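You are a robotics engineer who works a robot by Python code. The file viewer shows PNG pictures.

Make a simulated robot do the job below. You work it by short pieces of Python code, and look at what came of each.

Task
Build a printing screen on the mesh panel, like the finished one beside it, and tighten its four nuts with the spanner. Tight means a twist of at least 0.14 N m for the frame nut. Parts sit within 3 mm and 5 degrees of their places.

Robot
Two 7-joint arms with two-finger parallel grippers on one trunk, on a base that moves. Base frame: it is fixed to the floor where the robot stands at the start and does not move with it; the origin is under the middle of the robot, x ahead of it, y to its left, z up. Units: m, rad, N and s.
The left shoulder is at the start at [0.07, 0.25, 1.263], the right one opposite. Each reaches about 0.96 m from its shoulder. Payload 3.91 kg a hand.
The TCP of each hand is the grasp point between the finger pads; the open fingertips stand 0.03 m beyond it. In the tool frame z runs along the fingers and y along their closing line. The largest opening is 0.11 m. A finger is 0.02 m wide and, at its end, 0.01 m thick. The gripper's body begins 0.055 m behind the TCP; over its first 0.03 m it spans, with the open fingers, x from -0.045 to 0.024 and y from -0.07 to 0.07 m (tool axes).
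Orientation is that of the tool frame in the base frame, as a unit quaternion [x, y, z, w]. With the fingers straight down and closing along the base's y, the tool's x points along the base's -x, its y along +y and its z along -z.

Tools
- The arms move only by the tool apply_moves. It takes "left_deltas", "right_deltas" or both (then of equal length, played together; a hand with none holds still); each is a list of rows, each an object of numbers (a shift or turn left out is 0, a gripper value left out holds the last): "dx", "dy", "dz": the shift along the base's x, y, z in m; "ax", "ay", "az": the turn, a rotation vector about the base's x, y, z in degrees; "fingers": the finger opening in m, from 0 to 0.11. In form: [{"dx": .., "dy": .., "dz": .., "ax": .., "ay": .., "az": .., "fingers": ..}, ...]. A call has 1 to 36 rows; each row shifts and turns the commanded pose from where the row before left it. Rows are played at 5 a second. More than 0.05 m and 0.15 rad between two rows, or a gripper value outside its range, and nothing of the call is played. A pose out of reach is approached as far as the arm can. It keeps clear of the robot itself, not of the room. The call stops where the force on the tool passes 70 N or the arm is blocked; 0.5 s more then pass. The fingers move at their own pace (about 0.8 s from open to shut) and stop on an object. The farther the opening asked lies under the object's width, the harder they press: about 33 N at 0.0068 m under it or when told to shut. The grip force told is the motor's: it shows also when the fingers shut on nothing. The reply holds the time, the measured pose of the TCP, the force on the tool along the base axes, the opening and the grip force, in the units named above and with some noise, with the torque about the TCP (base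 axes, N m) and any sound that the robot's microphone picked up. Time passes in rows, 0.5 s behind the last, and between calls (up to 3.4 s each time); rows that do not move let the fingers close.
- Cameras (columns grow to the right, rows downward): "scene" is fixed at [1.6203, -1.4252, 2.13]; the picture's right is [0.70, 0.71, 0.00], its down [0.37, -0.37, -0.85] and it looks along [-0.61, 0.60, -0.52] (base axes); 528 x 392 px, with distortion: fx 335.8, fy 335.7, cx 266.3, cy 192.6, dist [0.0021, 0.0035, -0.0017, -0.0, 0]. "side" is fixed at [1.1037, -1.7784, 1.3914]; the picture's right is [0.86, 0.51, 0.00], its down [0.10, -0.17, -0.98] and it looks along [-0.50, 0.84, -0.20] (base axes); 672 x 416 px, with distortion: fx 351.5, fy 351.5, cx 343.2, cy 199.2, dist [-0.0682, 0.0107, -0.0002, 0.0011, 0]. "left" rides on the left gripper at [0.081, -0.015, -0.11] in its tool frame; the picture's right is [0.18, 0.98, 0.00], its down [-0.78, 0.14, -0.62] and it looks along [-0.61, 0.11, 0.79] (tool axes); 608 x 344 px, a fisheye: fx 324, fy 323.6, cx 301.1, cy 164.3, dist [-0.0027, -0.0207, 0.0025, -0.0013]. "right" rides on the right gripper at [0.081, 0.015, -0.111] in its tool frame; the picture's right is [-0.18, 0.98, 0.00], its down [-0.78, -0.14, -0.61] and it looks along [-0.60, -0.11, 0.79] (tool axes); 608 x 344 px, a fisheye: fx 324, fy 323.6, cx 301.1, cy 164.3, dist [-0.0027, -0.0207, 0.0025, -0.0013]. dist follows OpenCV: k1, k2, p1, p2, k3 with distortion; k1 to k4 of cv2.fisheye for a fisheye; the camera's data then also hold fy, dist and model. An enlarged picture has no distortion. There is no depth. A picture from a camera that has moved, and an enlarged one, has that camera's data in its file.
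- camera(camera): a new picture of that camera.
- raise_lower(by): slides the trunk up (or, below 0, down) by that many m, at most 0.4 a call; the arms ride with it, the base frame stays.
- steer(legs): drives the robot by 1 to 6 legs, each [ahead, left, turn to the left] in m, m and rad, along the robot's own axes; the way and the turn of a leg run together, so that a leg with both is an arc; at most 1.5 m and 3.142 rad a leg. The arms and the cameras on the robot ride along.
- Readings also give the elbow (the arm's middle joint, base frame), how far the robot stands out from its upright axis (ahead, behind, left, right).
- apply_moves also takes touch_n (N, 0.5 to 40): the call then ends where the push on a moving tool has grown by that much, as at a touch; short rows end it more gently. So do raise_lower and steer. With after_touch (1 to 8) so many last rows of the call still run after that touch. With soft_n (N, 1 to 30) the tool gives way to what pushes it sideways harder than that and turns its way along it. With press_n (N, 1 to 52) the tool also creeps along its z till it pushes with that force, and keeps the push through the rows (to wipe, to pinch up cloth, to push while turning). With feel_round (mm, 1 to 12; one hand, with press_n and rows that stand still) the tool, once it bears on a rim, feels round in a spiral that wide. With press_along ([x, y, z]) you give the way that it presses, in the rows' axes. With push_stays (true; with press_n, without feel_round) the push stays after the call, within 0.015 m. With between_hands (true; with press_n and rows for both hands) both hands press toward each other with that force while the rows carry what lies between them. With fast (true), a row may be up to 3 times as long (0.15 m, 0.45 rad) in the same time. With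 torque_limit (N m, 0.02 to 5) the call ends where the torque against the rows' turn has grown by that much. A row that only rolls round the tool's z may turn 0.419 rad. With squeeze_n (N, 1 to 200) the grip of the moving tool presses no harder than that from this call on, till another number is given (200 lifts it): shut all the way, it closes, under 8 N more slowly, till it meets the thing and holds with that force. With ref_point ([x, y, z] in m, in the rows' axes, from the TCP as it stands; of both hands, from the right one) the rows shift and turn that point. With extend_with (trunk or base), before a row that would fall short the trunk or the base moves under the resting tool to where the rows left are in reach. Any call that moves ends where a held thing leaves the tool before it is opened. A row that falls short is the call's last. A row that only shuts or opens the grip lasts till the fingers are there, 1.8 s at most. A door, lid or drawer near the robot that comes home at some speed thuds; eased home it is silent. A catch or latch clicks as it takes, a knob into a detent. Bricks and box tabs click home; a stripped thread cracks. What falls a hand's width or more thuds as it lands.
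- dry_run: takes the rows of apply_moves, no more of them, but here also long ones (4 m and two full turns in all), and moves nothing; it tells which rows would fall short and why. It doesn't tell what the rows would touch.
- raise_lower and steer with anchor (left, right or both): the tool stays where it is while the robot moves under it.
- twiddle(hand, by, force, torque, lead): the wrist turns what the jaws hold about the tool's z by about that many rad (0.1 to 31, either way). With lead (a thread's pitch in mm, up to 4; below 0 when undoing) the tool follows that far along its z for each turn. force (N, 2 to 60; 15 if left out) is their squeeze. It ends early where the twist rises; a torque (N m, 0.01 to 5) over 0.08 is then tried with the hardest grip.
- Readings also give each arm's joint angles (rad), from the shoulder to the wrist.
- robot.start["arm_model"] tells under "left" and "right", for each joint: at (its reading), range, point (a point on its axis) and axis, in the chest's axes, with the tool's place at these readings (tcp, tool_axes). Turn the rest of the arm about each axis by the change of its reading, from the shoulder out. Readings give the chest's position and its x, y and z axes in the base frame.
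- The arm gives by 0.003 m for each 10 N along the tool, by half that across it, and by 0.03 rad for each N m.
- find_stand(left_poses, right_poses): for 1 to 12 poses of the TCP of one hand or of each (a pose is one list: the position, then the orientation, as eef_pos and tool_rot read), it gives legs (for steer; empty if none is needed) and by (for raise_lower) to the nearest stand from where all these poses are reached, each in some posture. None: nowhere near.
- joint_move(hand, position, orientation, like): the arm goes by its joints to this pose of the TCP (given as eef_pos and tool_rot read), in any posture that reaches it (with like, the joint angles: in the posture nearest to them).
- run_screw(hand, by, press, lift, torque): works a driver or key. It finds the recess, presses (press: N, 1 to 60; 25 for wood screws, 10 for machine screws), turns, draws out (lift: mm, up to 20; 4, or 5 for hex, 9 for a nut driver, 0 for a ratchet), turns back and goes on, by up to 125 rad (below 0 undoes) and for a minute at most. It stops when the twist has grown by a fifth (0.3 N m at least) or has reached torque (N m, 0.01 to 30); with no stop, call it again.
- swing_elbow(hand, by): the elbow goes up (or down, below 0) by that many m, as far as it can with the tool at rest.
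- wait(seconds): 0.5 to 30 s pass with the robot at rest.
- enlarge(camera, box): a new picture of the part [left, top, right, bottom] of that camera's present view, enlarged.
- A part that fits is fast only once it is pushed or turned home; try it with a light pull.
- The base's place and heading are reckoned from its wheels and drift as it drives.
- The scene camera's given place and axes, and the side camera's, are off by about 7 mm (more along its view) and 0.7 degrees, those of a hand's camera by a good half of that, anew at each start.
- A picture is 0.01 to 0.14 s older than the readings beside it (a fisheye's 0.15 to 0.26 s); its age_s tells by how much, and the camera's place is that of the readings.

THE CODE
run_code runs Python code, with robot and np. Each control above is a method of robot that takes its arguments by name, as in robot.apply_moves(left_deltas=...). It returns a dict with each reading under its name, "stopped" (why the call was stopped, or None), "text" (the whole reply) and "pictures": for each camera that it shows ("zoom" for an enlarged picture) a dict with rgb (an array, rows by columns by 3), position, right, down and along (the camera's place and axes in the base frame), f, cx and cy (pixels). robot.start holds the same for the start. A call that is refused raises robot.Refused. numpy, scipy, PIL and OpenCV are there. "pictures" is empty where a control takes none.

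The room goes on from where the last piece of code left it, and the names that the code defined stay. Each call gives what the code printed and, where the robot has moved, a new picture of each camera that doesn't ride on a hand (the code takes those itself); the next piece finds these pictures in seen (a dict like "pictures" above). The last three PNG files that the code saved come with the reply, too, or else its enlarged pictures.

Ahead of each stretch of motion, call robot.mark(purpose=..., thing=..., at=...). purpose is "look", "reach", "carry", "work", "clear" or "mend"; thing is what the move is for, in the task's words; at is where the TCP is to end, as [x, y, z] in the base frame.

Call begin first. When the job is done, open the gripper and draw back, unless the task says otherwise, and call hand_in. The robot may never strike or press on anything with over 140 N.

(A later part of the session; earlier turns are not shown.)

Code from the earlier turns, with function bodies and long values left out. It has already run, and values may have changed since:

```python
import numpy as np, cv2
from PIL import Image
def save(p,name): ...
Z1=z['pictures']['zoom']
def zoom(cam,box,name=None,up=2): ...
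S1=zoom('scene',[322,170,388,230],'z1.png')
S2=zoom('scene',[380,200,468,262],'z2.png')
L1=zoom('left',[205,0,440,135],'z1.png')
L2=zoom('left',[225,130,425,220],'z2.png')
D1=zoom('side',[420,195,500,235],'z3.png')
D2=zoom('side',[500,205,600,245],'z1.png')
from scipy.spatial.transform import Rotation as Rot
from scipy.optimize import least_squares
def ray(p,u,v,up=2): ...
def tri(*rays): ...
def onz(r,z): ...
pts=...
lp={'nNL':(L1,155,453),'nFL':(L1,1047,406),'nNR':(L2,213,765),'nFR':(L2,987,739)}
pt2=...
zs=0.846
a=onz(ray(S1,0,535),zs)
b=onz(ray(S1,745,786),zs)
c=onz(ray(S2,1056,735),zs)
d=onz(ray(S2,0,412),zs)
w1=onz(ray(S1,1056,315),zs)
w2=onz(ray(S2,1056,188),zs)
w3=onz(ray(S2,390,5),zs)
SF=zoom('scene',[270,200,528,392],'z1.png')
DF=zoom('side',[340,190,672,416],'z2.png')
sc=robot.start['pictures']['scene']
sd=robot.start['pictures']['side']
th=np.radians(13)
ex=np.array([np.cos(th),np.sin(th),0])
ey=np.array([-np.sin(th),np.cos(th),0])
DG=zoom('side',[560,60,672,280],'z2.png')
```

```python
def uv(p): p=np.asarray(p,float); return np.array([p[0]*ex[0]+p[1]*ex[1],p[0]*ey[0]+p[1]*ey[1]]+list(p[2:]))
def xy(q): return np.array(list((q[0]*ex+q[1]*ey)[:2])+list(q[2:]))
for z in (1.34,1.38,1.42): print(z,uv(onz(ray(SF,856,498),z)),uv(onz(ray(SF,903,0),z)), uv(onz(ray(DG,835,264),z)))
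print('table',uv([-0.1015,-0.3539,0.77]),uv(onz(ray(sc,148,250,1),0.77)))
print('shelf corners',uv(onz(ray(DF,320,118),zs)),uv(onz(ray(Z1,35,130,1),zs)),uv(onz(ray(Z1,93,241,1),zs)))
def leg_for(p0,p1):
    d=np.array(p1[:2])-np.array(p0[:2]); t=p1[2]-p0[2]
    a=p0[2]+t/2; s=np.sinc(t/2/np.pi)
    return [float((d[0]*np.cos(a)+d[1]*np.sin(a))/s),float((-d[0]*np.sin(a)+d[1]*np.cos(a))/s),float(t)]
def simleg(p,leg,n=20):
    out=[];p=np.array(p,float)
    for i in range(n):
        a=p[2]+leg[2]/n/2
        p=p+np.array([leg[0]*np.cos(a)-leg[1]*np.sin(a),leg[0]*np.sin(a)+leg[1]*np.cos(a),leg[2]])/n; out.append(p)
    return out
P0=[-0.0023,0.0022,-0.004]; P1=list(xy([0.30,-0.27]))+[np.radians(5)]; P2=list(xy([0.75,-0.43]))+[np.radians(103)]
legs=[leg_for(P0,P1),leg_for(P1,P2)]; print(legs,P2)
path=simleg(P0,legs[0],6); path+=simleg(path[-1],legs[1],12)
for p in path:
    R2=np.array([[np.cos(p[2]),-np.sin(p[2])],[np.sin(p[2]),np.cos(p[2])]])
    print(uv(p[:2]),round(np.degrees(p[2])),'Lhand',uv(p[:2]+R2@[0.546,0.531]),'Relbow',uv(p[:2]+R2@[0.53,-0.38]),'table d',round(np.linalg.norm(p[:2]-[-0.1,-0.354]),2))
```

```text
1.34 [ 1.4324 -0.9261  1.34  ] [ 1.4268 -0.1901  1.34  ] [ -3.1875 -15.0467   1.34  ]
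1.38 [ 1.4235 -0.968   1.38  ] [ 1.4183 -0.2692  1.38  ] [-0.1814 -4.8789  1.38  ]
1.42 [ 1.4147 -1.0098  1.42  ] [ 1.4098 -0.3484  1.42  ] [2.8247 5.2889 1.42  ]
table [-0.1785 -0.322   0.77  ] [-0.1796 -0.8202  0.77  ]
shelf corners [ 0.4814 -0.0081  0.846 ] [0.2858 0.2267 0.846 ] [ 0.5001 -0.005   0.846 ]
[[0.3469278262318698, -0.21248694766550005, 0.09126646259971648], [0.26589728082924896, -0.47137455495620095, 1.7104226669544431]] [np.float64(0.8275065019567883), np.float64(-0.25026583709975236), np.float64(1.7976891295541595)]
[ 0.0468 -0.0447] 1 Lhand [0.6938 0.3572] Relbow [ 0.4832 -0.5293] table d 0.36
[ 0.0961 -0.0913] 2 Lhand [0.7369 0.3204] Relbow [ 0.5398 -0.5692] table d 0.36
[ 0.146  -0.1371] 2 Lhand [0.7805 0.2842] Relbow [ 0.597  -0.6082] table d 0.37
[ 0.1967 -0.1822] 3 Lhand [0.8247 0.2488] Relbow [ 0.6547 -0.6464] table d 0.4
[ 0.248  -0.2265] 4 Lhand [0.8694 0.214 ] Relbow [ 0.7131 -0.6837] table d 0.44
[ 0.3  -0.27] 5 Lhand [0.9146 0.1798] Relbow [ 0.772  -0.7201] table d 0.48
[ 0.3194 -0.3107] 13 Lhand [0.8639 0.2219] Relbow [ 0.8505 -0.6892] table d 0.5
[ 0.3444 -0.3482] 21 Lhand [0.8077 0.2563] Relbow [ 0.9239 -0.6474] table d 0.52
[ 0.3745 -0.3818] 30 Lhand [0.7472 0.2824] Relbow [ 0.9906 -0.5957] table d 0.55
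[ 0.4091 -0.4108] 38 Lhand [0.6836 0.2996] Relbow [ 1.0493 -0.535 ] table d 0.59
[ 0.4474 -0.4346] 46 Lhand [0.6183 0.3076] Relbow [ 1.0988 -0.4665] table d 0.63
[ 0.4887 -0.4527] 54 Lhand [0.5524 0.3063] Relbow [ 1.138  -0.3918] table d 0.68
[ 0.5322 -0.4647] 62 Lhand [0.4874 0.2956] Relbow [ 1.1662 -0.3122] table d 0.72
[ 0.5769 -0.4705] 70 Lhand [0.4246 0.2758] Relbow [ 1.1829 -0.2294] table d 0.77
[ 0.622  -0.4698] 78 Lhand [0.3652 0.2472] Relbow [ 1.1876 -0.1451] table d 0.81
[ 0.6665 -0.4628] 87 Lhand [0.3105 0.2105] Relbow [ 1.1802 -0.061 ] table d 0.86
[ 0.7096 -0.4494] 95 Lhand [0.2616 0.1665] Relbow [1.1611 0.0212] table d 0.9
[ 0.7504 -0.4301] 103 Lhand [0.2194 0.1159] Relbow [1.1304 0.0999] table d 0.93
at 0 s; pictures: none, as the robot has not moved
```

```python
AM=robot.start['arm_model']
def fk(side,q,full=False):
    m=AM[side]; T=np.eye(4); Ps=[]; As=[]
    for i in range(7):
        a=np.array(m['axis'][i]); a=a/np.linalg.norm(a); p=np.array(m['point'][i])
        Ps.append(T[:3,:3]@p+T[:3,3]); As.append(T[:3,:3]@a)
        R=Rot.from_rotvec(a*(q[i]-m['at'][i])).as_matrix()
        Ti=np.eye(4);Ti[:3,:3]=R;Ti[:3,3]=p-R@p; T=T@Ti
    p=T[:3,:3]@np.array(m['tcp'])+T[:3,3]; R=T[:3,:3]@np.array(m['tool_axes']).T
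    return (p,R,np.array(Ps),np.array(As)) if full else (p,R)
def ik(side,p,R,q0,w=0.002):
    lo,hi=np.array(AM[side]['range']).T
    q0=np.clip(q0,lo+1e-3,hi-1e-3)
    def f(q):
        a,B=fk(side,q); return np.r_[a-p,0.3*Rot.from_matrix(B@R.T).as_rotvec(),w*(q-q0)]
    s=least_squares(f,q0,bounds=(lo,hi)); return s.x,np.linalg.norm(s.fun[:6])
def Rdown(psi):  # fingers down, tool x (camera side) at heading psi deg
    c,s=np.cos(np.radians(psi)),np.sin(np.radians(psi)); x=np.array([c,s,0]); z=np.array([0,0,-1.]); return np.array([x,np.cross(z,x),z]).T
u0,v0,zc=0.75,-0.43,1.262
def chest(u,v,z): return np.array([v-v0,-(u-u0),z-zc])
q=np.array(robot.start['right_joint angles'])
for n,(u,v,z,psi) in dict(A=(1.134,0.021,0.90,-96),Aput=(0.756,0.02,0.885,-90),C=(1.146,0.141,0.90,-96),Cput=(0.631,0.115,0.885,0),D=(1.323,0.14,0.89,-6),Dput=(0.881,0.115,0.885,180),Dput2=(0.881,0.115,0.885,0),B=(1.151,0.2,0.9,-96),nut1=(1.357,0.0,0.89,-6),nut4=(1.365,0.21,0.89,-6),FL=(0.631,0.21,0.91,0),sp=(1.15,0.26,0.9,-96)).items():
    qq=q.copy(); qq[6]=-np.radians(psi-40)
    qq,e=ik('right',chest(u,v,z),Rdown(psi),qq); P=fk('right',qq,True)[2]
    print(n,qq,round(e,4),'elbow u,v,z',np.array([u0-P[3][1],v0+P[3][0],P[3][2]+zc]))
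```

```text
A [ 0.9758  1.2536 -1.3703  2.0209 -1.8962  1.3264  2.4645] 0.0 elbow u,v,z [ 1.3744 -0.2442  1.1858]
Aput [ 0.9444  0.347  -1.3798  1.8582 -2.1419  1.6882  2.9902] 0.0 elbow u,v,z [ 1.1181 -0.0521  1.0424]
C [ 1.0147  1.0293 -1.2619  1.6418 -1.8598  1.421   2.266 ] 0.0 elbow u,v,z [ 1.3334 -0.1728  1.1509]
Cput [ 1.0852 -0.002  -1.4196  1.3136 -2.0737  1.5835  1.2751] 0.0 elbow u,v,z [ 0.9799 -0.0095  1.08  ]
D [ 1.0079  1.1724 -1.2651  1.3485 -1.7311  1.3175  0.2683] 0.0 elbow u,v,z [ 1.3618 -0.2158  1.1759]
Dput [ 0.9999  0.5749 -1.3113  1.7336 -2.0434  1.5796 -2.0474] 0.0 elbow u,v,z [ 1.2018 -0.0706  1.0809]
Dput2 [ 1.      0.5746 -1.3112  1.7333 -2.0434  1.5796  1.0941] 0.0 elbow u,v,z [ 1.2017 -0.0705  1.0809]
B [ 1.0609  0.9068 -1.2436  1.4211 -1.8605  1.4471  2.157 ] 0.0 elbow u,v,z [ 1.3038 -0.1336  1.1414]
nut1 [ 1.048   1.5198 -1.5123  1.6872 -1.6565  1.1183  0.2911] 0.0 elbow u,v,z [ 1.399  -0.3299  1.2434]
nut4 [ 1.0812  0.9747 -1.2135  0.9372 -1.756   1.3724  0.0373] 0.0 elbow u,v,z [ 1.321  -0.1499  1.1566]
FL [ 1.2037 -0.1046 -1.4013  0.9517 -1.9831  1.5245  1.0348] 0.0 elbow u,v,z [0.9392 0.0058 1.1252]
sp [ 1.1254  0.7628 -1.2492  1.162  -1.8628  1.4535  2.0406] 0.0 elbow u,v,z [ 1.2632 -0.0894  1.1391]
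at 0 s; pictures: none, as the robot has not moved
```

```python
fan=tri(ray(SF,826,352),ray(DG,1220,537)); print('fan',uv(fan[0]),fan[1])
LOG=[]
def keep(r):
    global last
    last=r; LOG.append({k:v for k,v in r.items() if k!='pictures'}); return r
robot.mark(purpose='reach',thing='the frame bars and the mesh panel on the shelf',at=[float(v) for v in xy([0.722,0.07,1.18])])
r=keep(robot.steer(legs=legs)); print(r['text'])
cr=robot.camera(camera='right'); print(cr['text']); cr=cr['pictures']['right']; save(cr,'r.png')
cl=robot.camera(camera='left')['pictures']['left']; save(cl,'l.png')
```

```text
fan [ 1.4367 -0.5544  1.1483] [0.0023 0.0023]
time: 7.0
left_eef_pos: [0.2392, 0.095, 1.109]
left_tool_rot: [0.801, -0.598, 0.001, 0.0]
left_contact_force: [0.1, 0.0, -0.6]
left_torque: [-0.01, -0.01, -0.03]
left_width: 0.11
left_grip_force: 0.1
left_joint angles: [1.237, -0.351, 1.084, 1.93, -1.381, -2.014, -1.457]
left_elbow: [0.5762, 0.1312, 1.148]
right_eef_pos: [0.652, 0.2229, 1.1813]
right_tool_rot: [0.8, -0.6, 0.001, -0.002]
right_contact_force: [-0.8, 1.6, -0.7]
right_torque: [0.04, -0.03, -0.1]
right_width: 0.1092
right_grip_force: 0.0
right_joint angles: [1.466, 0.201, -1.161, 1.768, -1.604, 1.976, -1.599]
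right_elbow: [0.9905, 0.2869, 1.2296]
trunk travel left (down, up): [-0.698, 0.242]
robot x, y, heading: [0.8222, -0.2459, 1.856]
stands out: [0.546, 0.29, 0.532, 0.381]
chest position: [0.8191, -0.2444, 1.2626]
chest axes: [[-0.2841, 0.9588, -0.004], [-0.9588, -0.2841, -0.0007], [-0.0018, 0.0036, 1.0]]
cut short: leg 2
taken
at 7 s; pictures: scene, side, r.png, l.png
```

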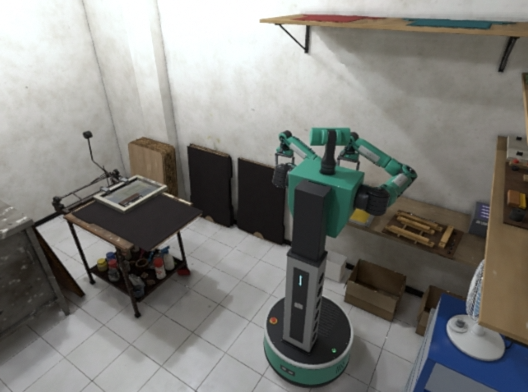

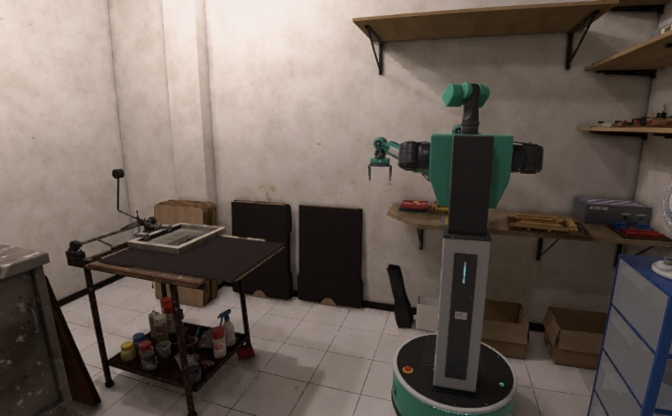

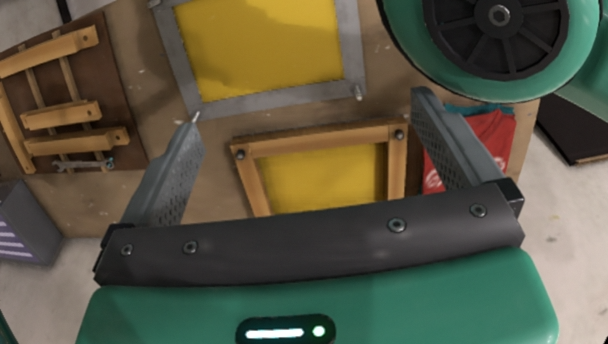

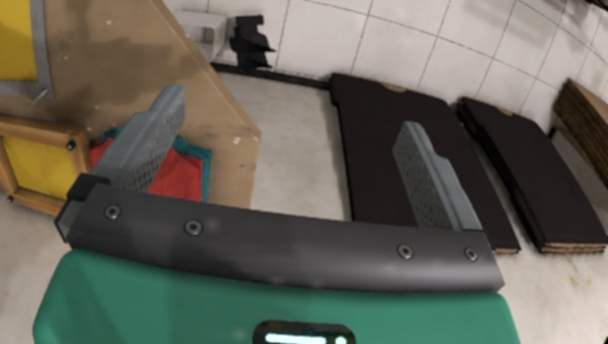

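```python
print(r['stopped'],r.keys())
PICS={}
def shot(cam,box,key,name=None,up=2):
    z=zoom(cam,box,name,up); z=dict(z); z['cam']=cam; z['state']=len(LOG)-1; PICS[key]=z; return z
a=shot('right',[140,0,390,135],'v1_panel','z1.png')
b=shot('right',[0,15,160,180],'v1_tray','z2.png')
c=shot('right',[220,110,420,215],'v1_model','z3.png')
for z in (cr,a,b,c): print(z['position'],z['right'],z['down'],z['along'],z['f'],z['cx'],z['cy'])
```

```text
None dict_keys(['stopped', 'text', 'time', 'left_eef_pos', 'left_tool_rot', 'left_contact_force', 'left_torque', 'left_width', 'left_grip_force', 'left_joint angles', 'left_elbow', 'right_eef_pos', 'right_tool_rot', 'right_contact_force', 'right_torque', 'right_width', 'right_grip_force', 'right_joint angles', 'right_elbow', 'trunk travel left (down, up)', 'robot x, y, heading', 'stands out', 'chest position', 'chest axes', 'cut short', 'pictures'])
[0.6612 0.1418 1.2922] [-0.9948 -0.1017 -0.005 ] [-0.0832  0.7828  0.6166] [-0.0587  0.6139 -0.7872] 324.0 301.1 164.3
[0.6612 0.1418 1.2922] [-0.9948 -0.1017 -0.005 ] [-0.0832  0.7828  0.6166] [-0.0587  0.6139 -0.7872] 661.6 402.1 539.2
[0.6612 0.1418 1.2922] [-0.9948 -0.1017 -0.005 ] [-0.0832  0.7828  0.6166] [-0.0587  0.6139 -0.7872] 523.2 851.8 496.4
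[0.6612 0.1418 1.2922] [-0.9948 -0.1017 -0.005 ] [-0.0832  0.7828  0.6166] [-0.0587  0.6139 -0.7872] 939.8 242.5 309.5
at 7 s; pictures: z1.png, z2.png, z3.png
```

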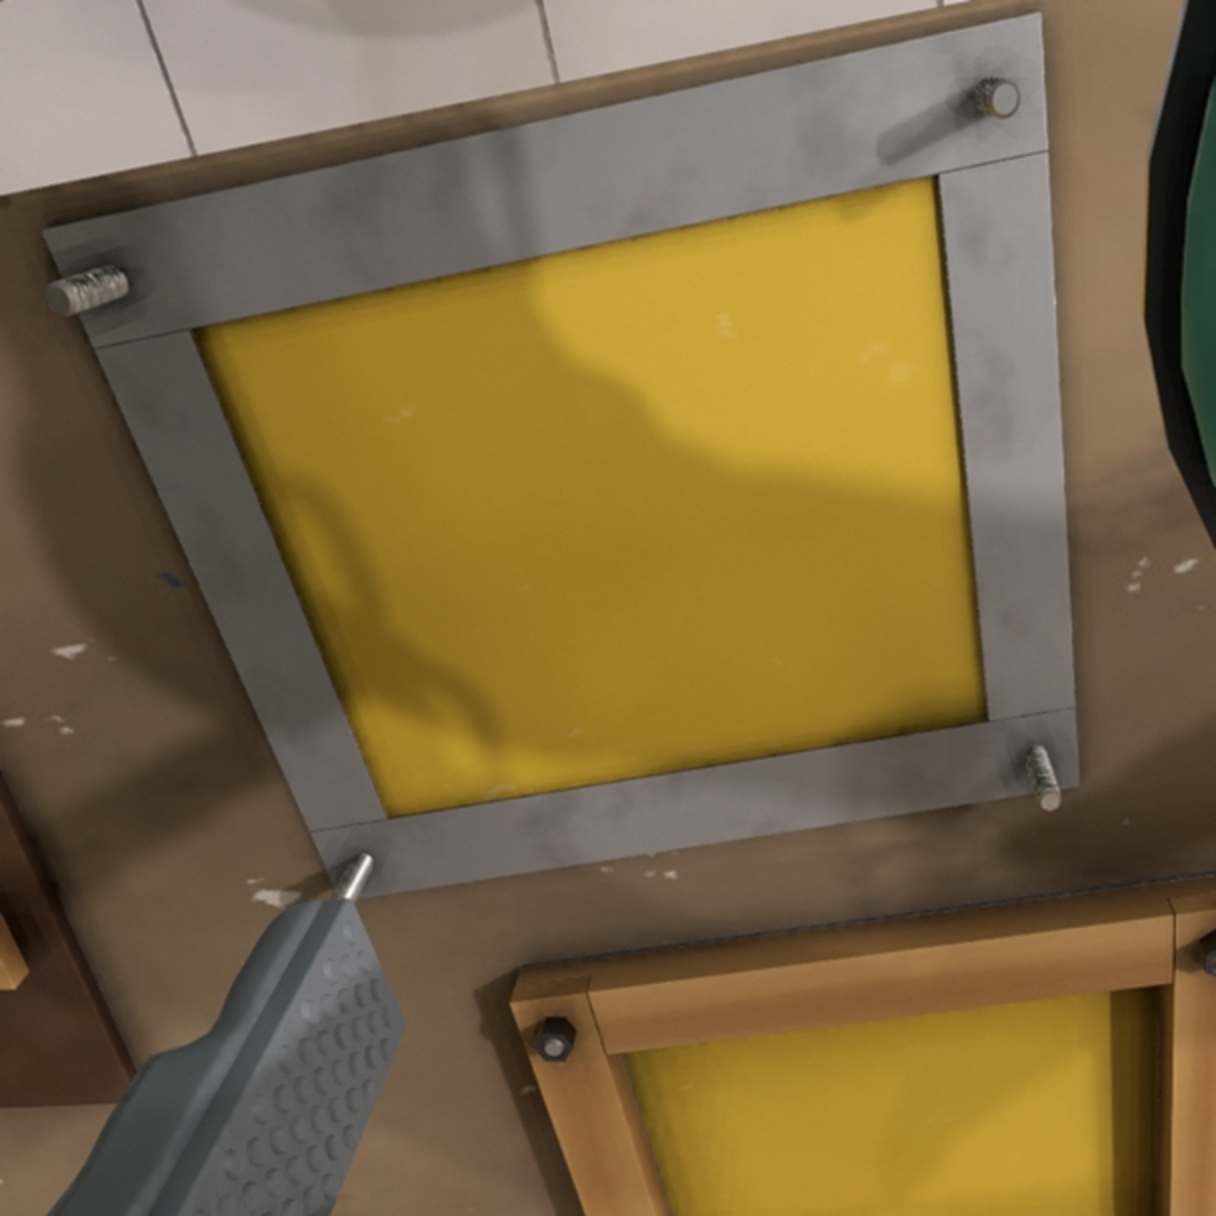

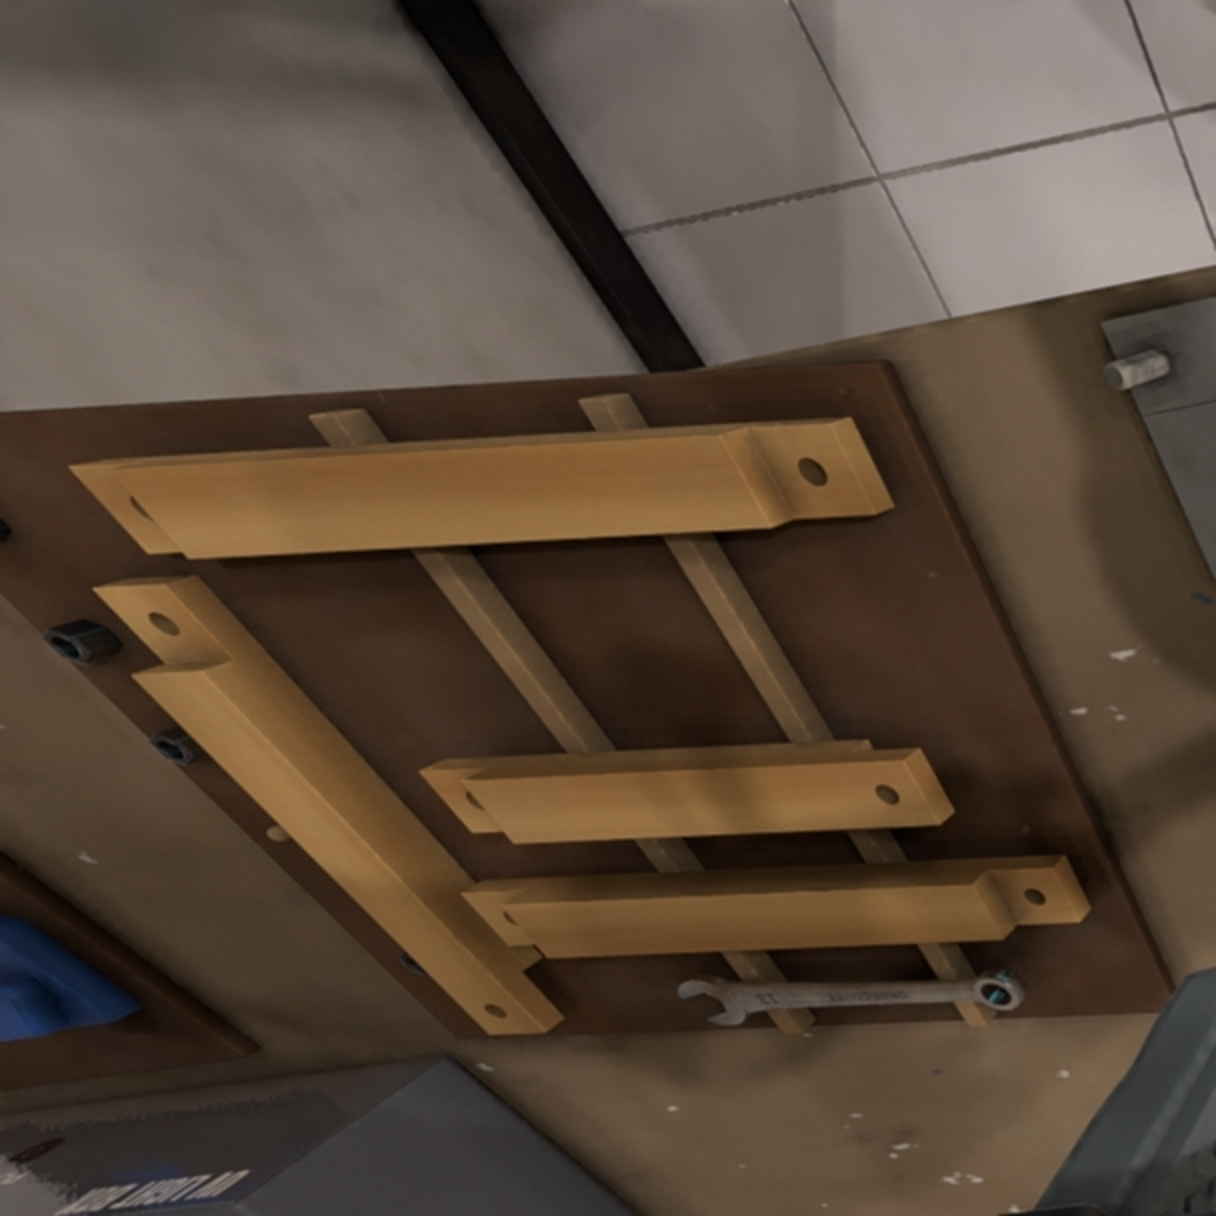

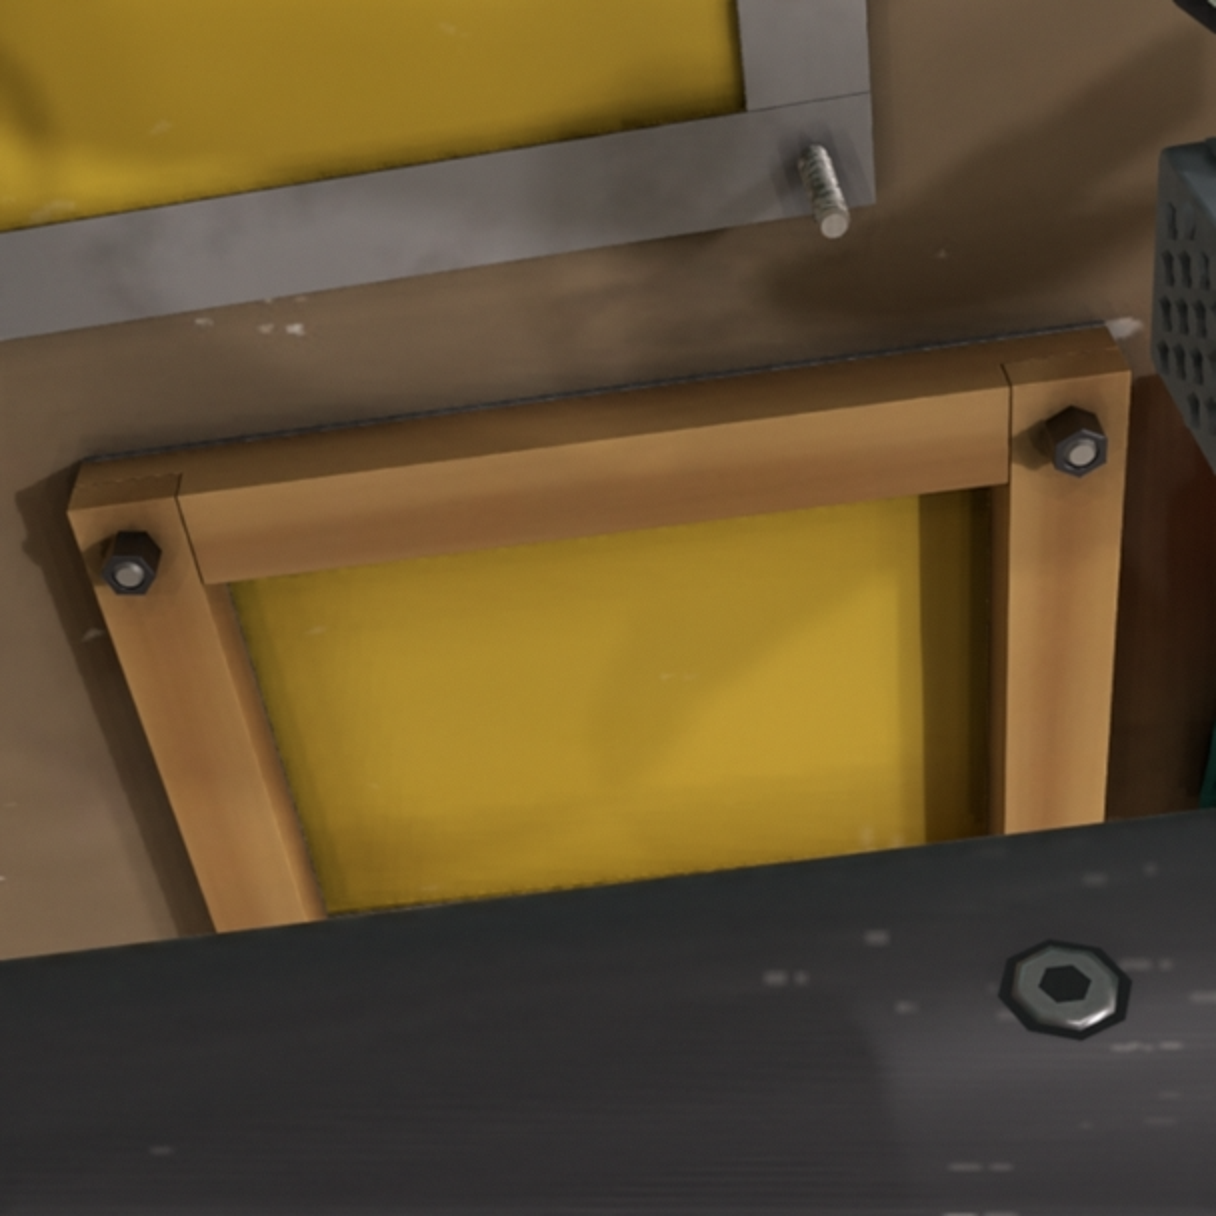

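```python
print(r['cut short'])
a=PICS['v1_panel']; b=PICS['v1_tray']
zt=0.886; zp=0.849
for n,(u,v,z) in dict(NLt=(1003,98,zt),NRt=(59,301,zt),FLt=(1051,801,zt),pNL=(1041,13,zp),pNR=(44,229,zp),pFL=(1079,785,zp),iNL=(940,175,zp),iNR=(191,330,zp),iFL=(989,721,zp),iFR=(387,819,zp)).items():
    print(n,uv(onz(ray(a,u,v),z)))
for n,(u,v,z) in dict(A_l=(812,472,0.881),A_r=(143,507,0.881),C_l=(887,795,0.893),B_l=(1035,897,0.881),Dn=(164,623,0.870),Df=(495,1011,0.882),ring=(997,992,0.875),jaw=(705,1003,0.875)).items():
    print(n,uv(onz(ray(b,u,v),z)))
s1=shot('right',[320,0,370,30],'v1_NL','z1.png')
s2=shot('right',[70,20,120,65],'v1_Al','z2.png')
s3=shot('right',[50,140,125,185],'v1_sp','z3.png')
print(s1['f'],s2['f'],s3['f'])
```

```text
leg 2
NLt [0.6311 0.006  0.886 ]
NRt [0.8831 0.0184 0.886 ]
FLt [0.6214 0.1977 0.886 ]
pNL [ 0.6165 -0.0091  0.849 ]
pNR [0.8978 0.0036 0.849 ]
pFL [0.6063 0.2115 0.849 ]
iNL [0.6448 0.0225 0.849 ]
iNR [0.8666 0.0329 0.849 ]
iFL [0.6376 0.1832 0.849 ]
iFR [0.8597 0.194  0.849 ]
A_l [1.0079 0.0331 0.881 ]
A_r [1.2611 0.0134 0.881 ]
C_l [1.0476 0.1517 0.893 ]
B_l [1.0217 0.2143 0.881 ]
Dn [1.3139 0.0534 0.87  ]
Df [1.33   0.2451 0.882 ]
ring [1.0756 0.2692 0.875 ]
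jaw [1.2289 0.2578 0.875 ]
2268.1 1930.3 1560.7
at 7 s; pictures: z1.png, z2.png, z3.png
```

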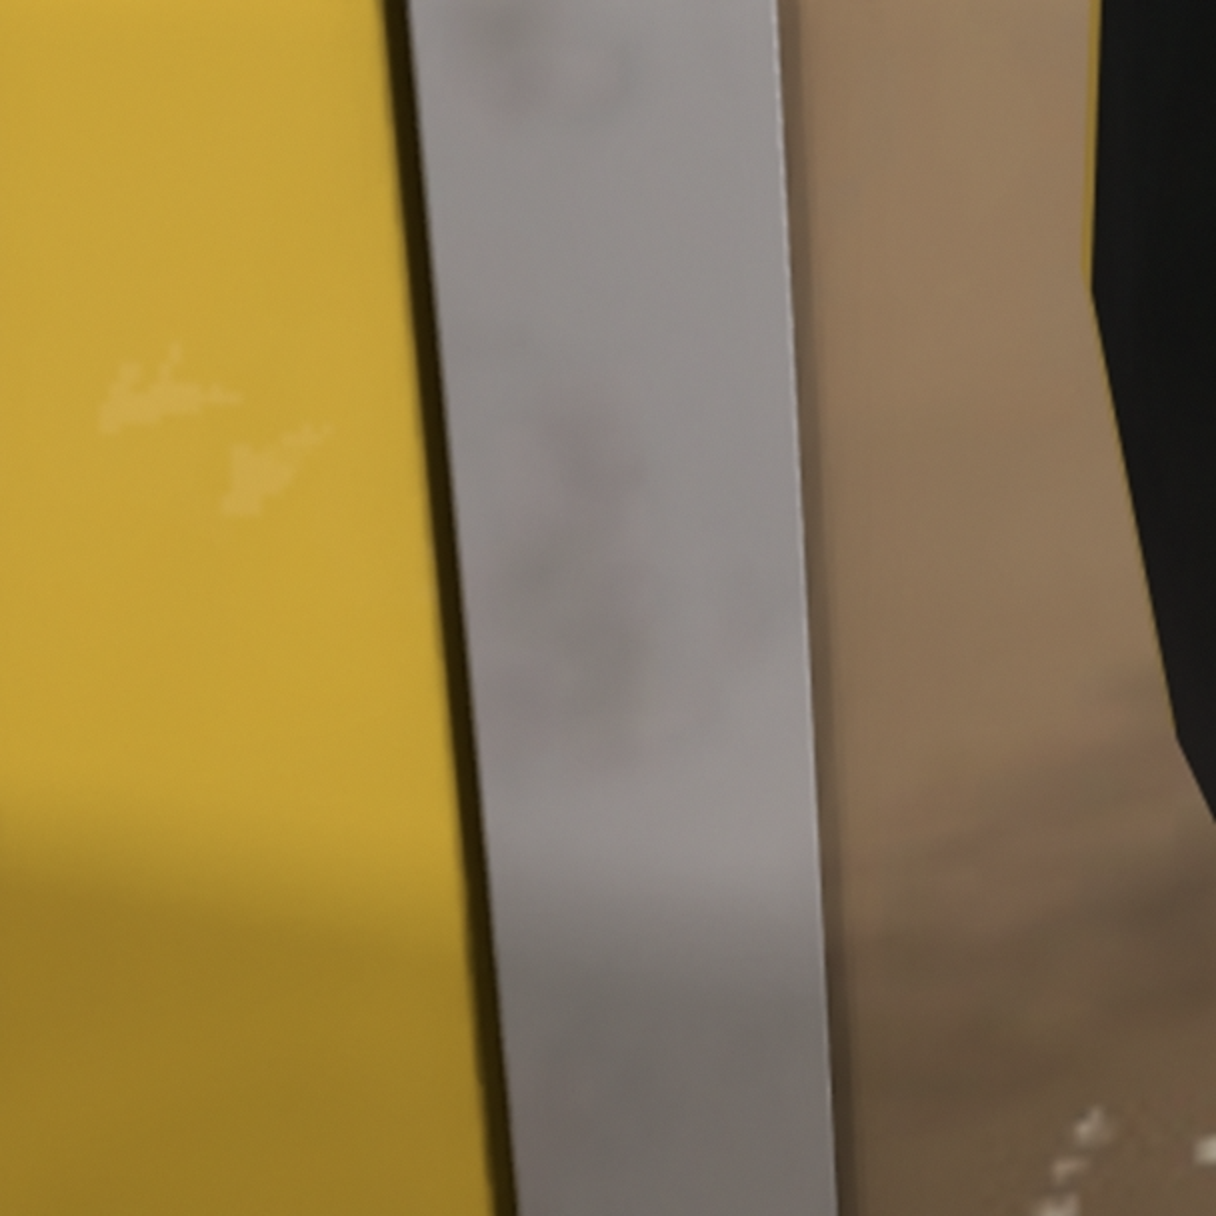

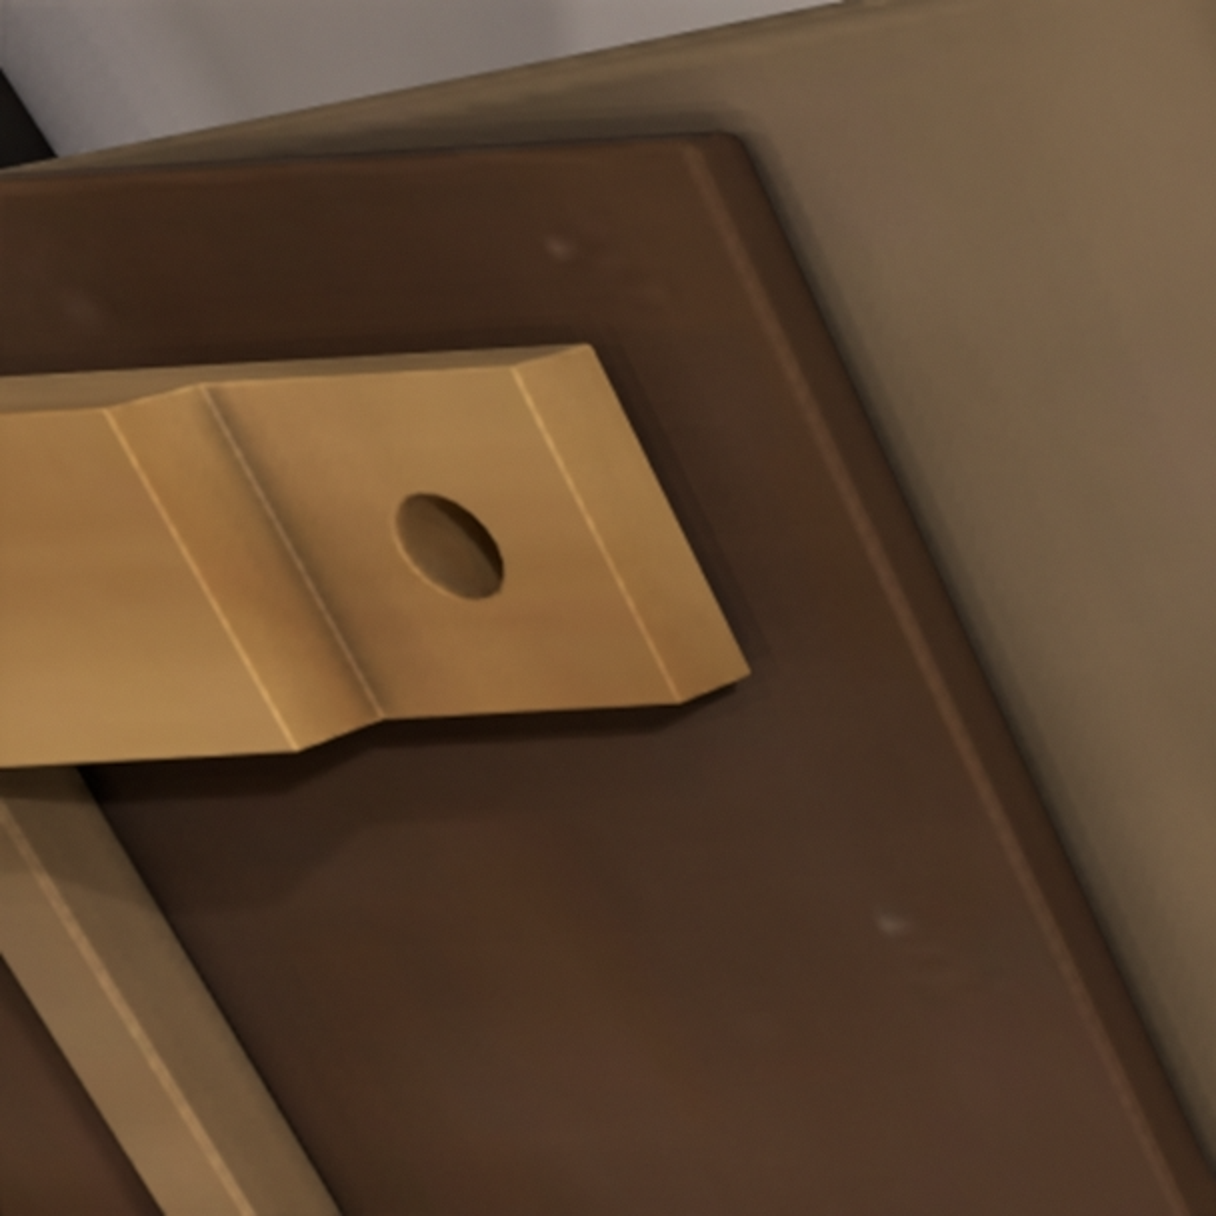

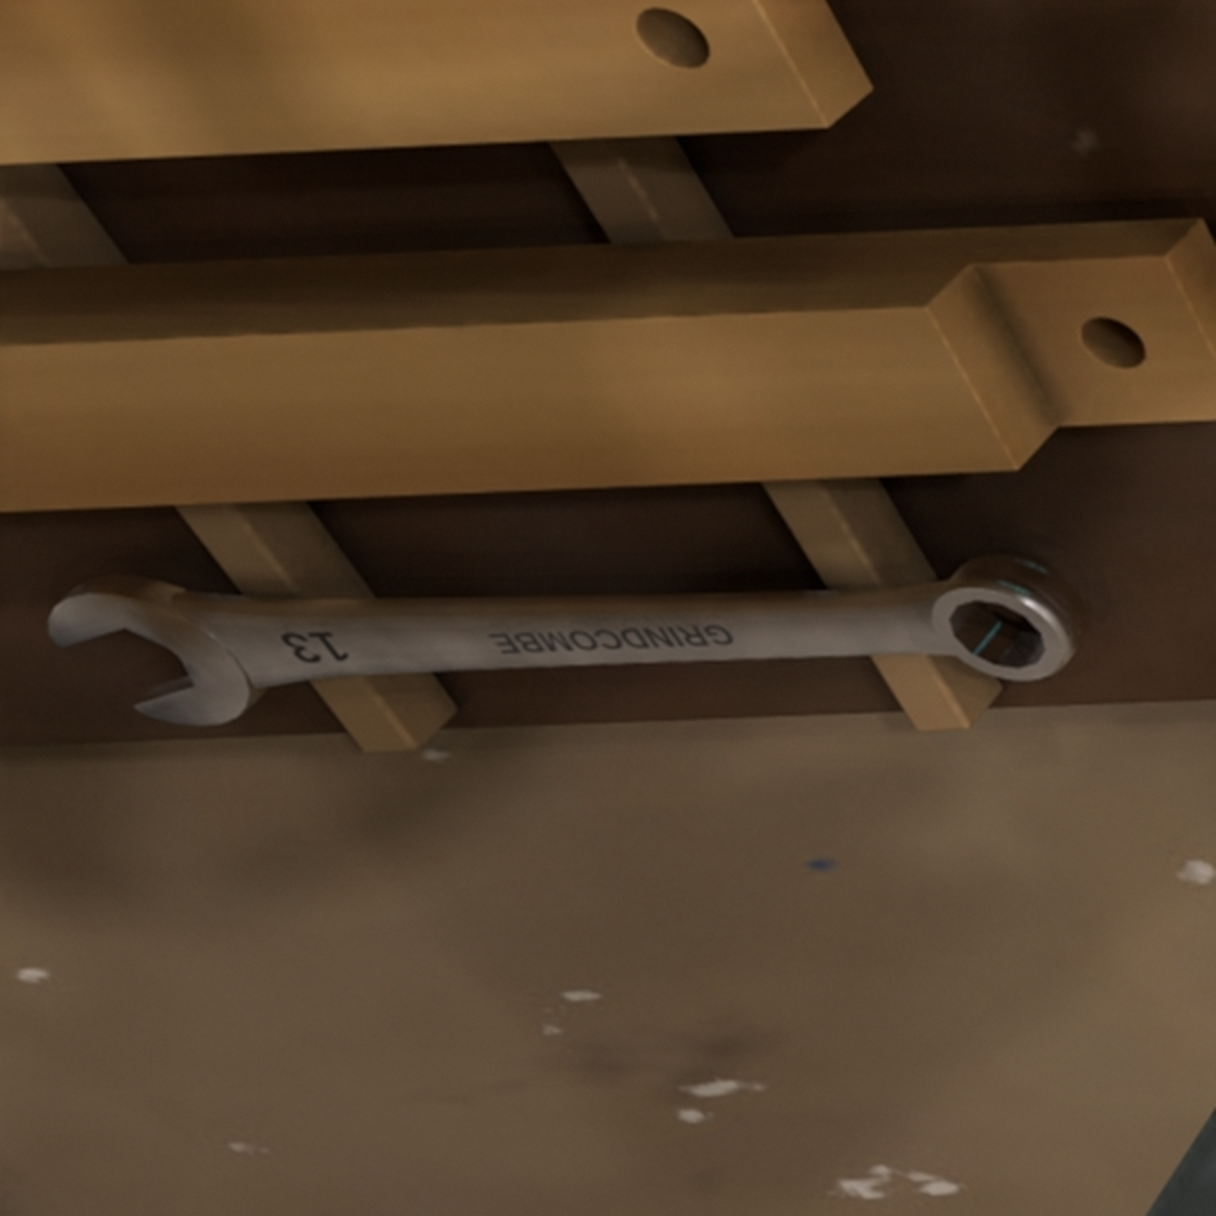

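```python
th=np.radians(15.8); ex=np.array([np.cos(th),np.sin(th),0]); ey=np.array([-np.sin(th),np.cos(th),0])
W=np.array([ex,ey,[0,0,1.]])   # base -> work frame (u along shelf, v to wall)
def uv(p): return np.asarray(p,float)@W.T
def xy(q): return np.asarray(q,float)@W
def ortho(M):
    U,_,Vt=np.linalg.svd(M); return U@Vt
NOM={'left':(np.array([0.081,-0.015,-0.11]),),'right':(np.array([0.081,0.015,-0.111]),)}
CAL={'left':np.zeros(6),'right':np.zeros(6)}   # mount error in camera axes: shift, rotvec
def campose(p,cal=None):
    Rc=W@ortho(np.array([p['right'],p['down'],p['along']]).T); o=uv(p['position'])
    c=CAL[p['cam']] if cal is None else cal
    return o+Rc@c[:3], Rc@Rot.from_rotvec(c[3:]).as_matrix()
def proj(p,X,cal=None):
    o,Rc=campose(p,cal); Y=(np.asarray(X,float)-o)@Rc
    if p.get('model')=='fisheye':
        rr=np.hypot(Y[...,0],Y[...,1])+1e-12; t=np.arctan2(rr,Y[...,2]); k=p['dist']; td=t*(1+k[0]*t**2+k[1]*t**4+k[2]*t**6+k[3]*t**8)
        return np.stack([p['cx']+p['f']*td*Y[...,0]/rr,p['cy']+p['fy']*td*Y[...,1]/rr],-1)
    return np.stack([p['cx']+p['f']*Y[...,0]/Y[...,2],p['cy']+p['f']*Y[...,1]/Y[...,2]],-1)
def wray(p,u,v,up=2,cal=None):
    o,Rc=campose(p,cal); u=(u+.5)/up-.5; v=(v+.5)/up-.5
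    d=Rc@np.array([(u-p['cx'])/p['f'],(v-p['cy'])/p['f'],1]); return o,d/np.linalg.norm(d)
def full(cam,key,name=None,up=2):
    z=dict(robot.camera(camera=cam)['pictures'][cam]); z['cam']=cam; z['state']=len(LOG)-1; PICS[key]=z
    if name: Image.fromarray(z['rgb']).resize((608*up,344*up),Image.BICUBIC).save(name)
    return z
def at(F,X,half,key,name=None):
    c=proj(F,np.array(X)); 
    if not(0<=c[0]<608 and 0<=c[1]<344): return None
    box=[int(max(0,c[0]-half)),int(max(0,c[1]-half)),int(min(608,c[0]+half)),int(min(344,c[1]+half))]
    return shot(F['cam'],box,key,name)
def Tof(x):  # u,v,z,yaw,(rx,ry)
    R=Rot.from_rotvec([0,0,x[3]]).as_matrix()
    if len(x)>4: R=R@Rot.from_rotvec([x[4],x[5],0]).as_matrix()
    return R,np.array(x[:3])
def seg(a,b,n,m=0.06):
    a=np.array(a,float);b=np.array(b,float); t=np.linspace(m,1-m,n)[:,None]; d=(b-a)/np.linalg.norm(b-a)
    return np.c_[a+(b-a)*t,np.tile(d,(n,1))]
def circ(c,r,n=24):
    t=np.linspace(0,2*np.pi,n,endpoint=False); return np.c_[c[0]+r*np.cos(t),c[1]+r*np.sin(t),np.full(n,c[2]),-np.sin(t),np.cos(t),0*t]
def rect(x0,x1,y0,y1,z,step=0.004):
    P=[(x0,y0,z),(x1,y0,z),(x1,y1,z),(x0,y1,z)]
    return np.vstack([seg(P[i],P[(i+1)%4],max(4,int(np.linalg.norm(np.subtract(P[i],P[(i+1)%4]))/step))) for i in range(4)])
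def place(E,R,t): return np.c_[E[:,:3]@R.T+t,E[:,3:]@R.T]
from scipy.ndimage import map_coordinates, gaussian_filter
def edges(p,E,rng,cal=None,thr=2.0):
    if 'g' not in p: p['g']=np.stack([gaussian_filter(p['rgb'][...,i].astype(float),0.8) for i in range(3)])
    a=proj(p,E[:,:3],cal); b=proj(p,E[:,:3]+1e-4*E[:,3:],cal); t=b-a; t/=np.linalg.norm(t,axis=1)[:,None]+1e-12; n=np.c_[-t[:,1],t[:,0]]
    H,Wd=p['rgb'].shape[:2]; ok=(a[:,0]>rng+3)&(a[:,0]<Wd-rng-4)&(a[:,1]>rng+3)&(a[:,1]<H-rng-4)
    s=np.arange(-rng,rng+.01,0.25); prof=0
    for k in (-2,-1,0,1,2):
        Q=a[:,None,:]+n[:,None,:]*s[None,:,None]+k*t[:,None,:]
        prof=prof+np.stack([map_coordinates(g,[Q[...,1],Q[...,0]],order=1,mode='nearest') for g in p['g']],-1)/5
    g=np.linalg.norm(prof[:,4:]-prof[:,:-4],axis=-1); s2=s[2:-2]; i=g.argmax(1); gm=g.max(1)
    ok&=(gm>thr)&(i>0)&(i<len(s2)-1)
    w=np.clip(g-0.6*gm[:,None],0,None)*(np.abs(s2[None]-s2[i][:,None])<2); off=(w*s2).sum(1)/(w.sum(1)+1e-9)
    return ok,a+n*off[:,None],n
def overlay(p,Es,name,up=2,cal=None):
    im=np.array(Image.fromarray(p['rgb']).resize((p['rgb'].shape[1]*up,p['rgb'].shape[0]*up),Image.BICUBIC))
    for q in (proj(p,Es[:,:3],cal)+.5)*up-.5:
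        if np.all(np.abs(q)<5000): cv2.circle(im,(int(q[0]*16),int(q[1]*16)),20,(0,255,255),-1,cv2.LINE_AA,4)
    Image.fromarray(im).save(name)
def fit(pics,model,x0,rngs=(10,5,3,2),prior=None,verbose=True):
    x=np.array(x0,float); x00=x.copy()
    for rg in rngs:
        E=model(x); obs=[edges(p,E,rg) for p in pics]
        def res(x):
            E=model(x); r=[((proj(p,E[ok,:3])-q[ok])*n[ok]).sum(1) for p,(ok,q,n) in zip(pics,obs)]
            if prior is not None: r.append((x-x00)/np.array(prior)*0.3)
            return np.concatenate(r)
        s=least_squares(res,x,loss='cauchy',f_scale=max(0.3,rg/8),x_scale=1e-3); x=s.x
    if verbose: print('fit',x,'n',[int(o[0].sum()) for o in obs],'med',round(float(np.median(np.abs(s.fun))),3))
    return x
def panelE(x,L=0.28,B=0.22,w=0.03):
    return place(np.vstack([rect(-L/2,L/2,-B/2,B/2,0),rect(-L/2+w,L/2-w,-B/2+w,B/2-w,0)]),*Tof(x))
def barE(kind,x,rh=0.00475):  # origin: centre of the bar; x along it; kind: ends at -x,+x, L or U
    Lh=0.14 if kind[0]=='l' else 0.11; h=0.012; w=0.015
    x0=-Lh+(0.03 if kind[1]=='L' else 0); x1=Lh-(0.03 if kind[2]=='L' else 0)
    E=[rect(x0,x1,-w,w,h,0.003)]
    for s,k in ((-1,kind[1]),(1,kind[2])):
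        E.append(circ((s*(Lh-0.015),0,h if k=='U' else 0),rh))
        if k=='L': E+=[seg((s*Lh,-w,0),(s*Lh,w,0),8),seg((s*Lh,-w,0),(s*(Lh-.03),-w,0),6),seg((s*Lh,w,0),(s*(Lh-.03),w,0),6)]
    return place(np.vstack(E),*Tof(x))
F1=full('right','v1_full')
a=PICS['v1_panel']; c0=(onz(wray(a,1041,13),0.8525)+onz(wray(a,44,229),0.8525))/2+[0,0.11,0]
xp=fit([a],panelE,list(c0)+[0,0,0]); overlay(a,panelE(xp),'z1.png')
b=PICS['v1_tray']
def init2(p,q1,z1,q2,z2,zc):
    A=onz(wray(p,*q1),z1);B=onz(wray(p,*q2),z2); d=B-A; return [(A[0]+B[0])/2,(A[1]+B[1])/2,zc,np.arctan2(d[1],d[0])]
xA=fit([b],lambda x:barE('lLL',x),init2(b,(812,472),0.885,(143,507),0.885,0.885),rngs=(4,3,2))
xC=fit([b],lambda x:barE('sUL',x),init2(b,(887,795),0.897,(476,801),0.885,0.885),rngs=(4,3,2))
xB=fit([b],lambda x:barE('lLL',x),init2(b,(1035,897),0.885,(513,919),0.885,0.885),rngs=(4,3,2))
xD=fit([b],lambda x:barE('sLU',x),init2(b,(164,623),0.874,(495,1011),0.886,0.874),rngs=(4,3,2))
overlay(b,np.vstack([barE('lLL',xA),barE('sUL',xC),barE('lLL',xB),barE('sLU',xD)]),'z2.png')
```

```text
fit [ 0.756   0.07    0.8529 -0.0025  0.0004 -0.0046] n [439] med 0.128
fit [ 1.1277 -0.0319  0.886  -0.1237] n [222] med 0.144
fit [ 1.1415  0.0864  0.8872 -0.1225] n [197] med 0.08
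fit [ 1.1485  0.1452  0.8877 -0.1219] n [237] med 0.079
fit [1.321  0.0832 0.8744 1.443 ] n [213] med 0.272
at 7 s; pictures: z1.png, z2.png
```

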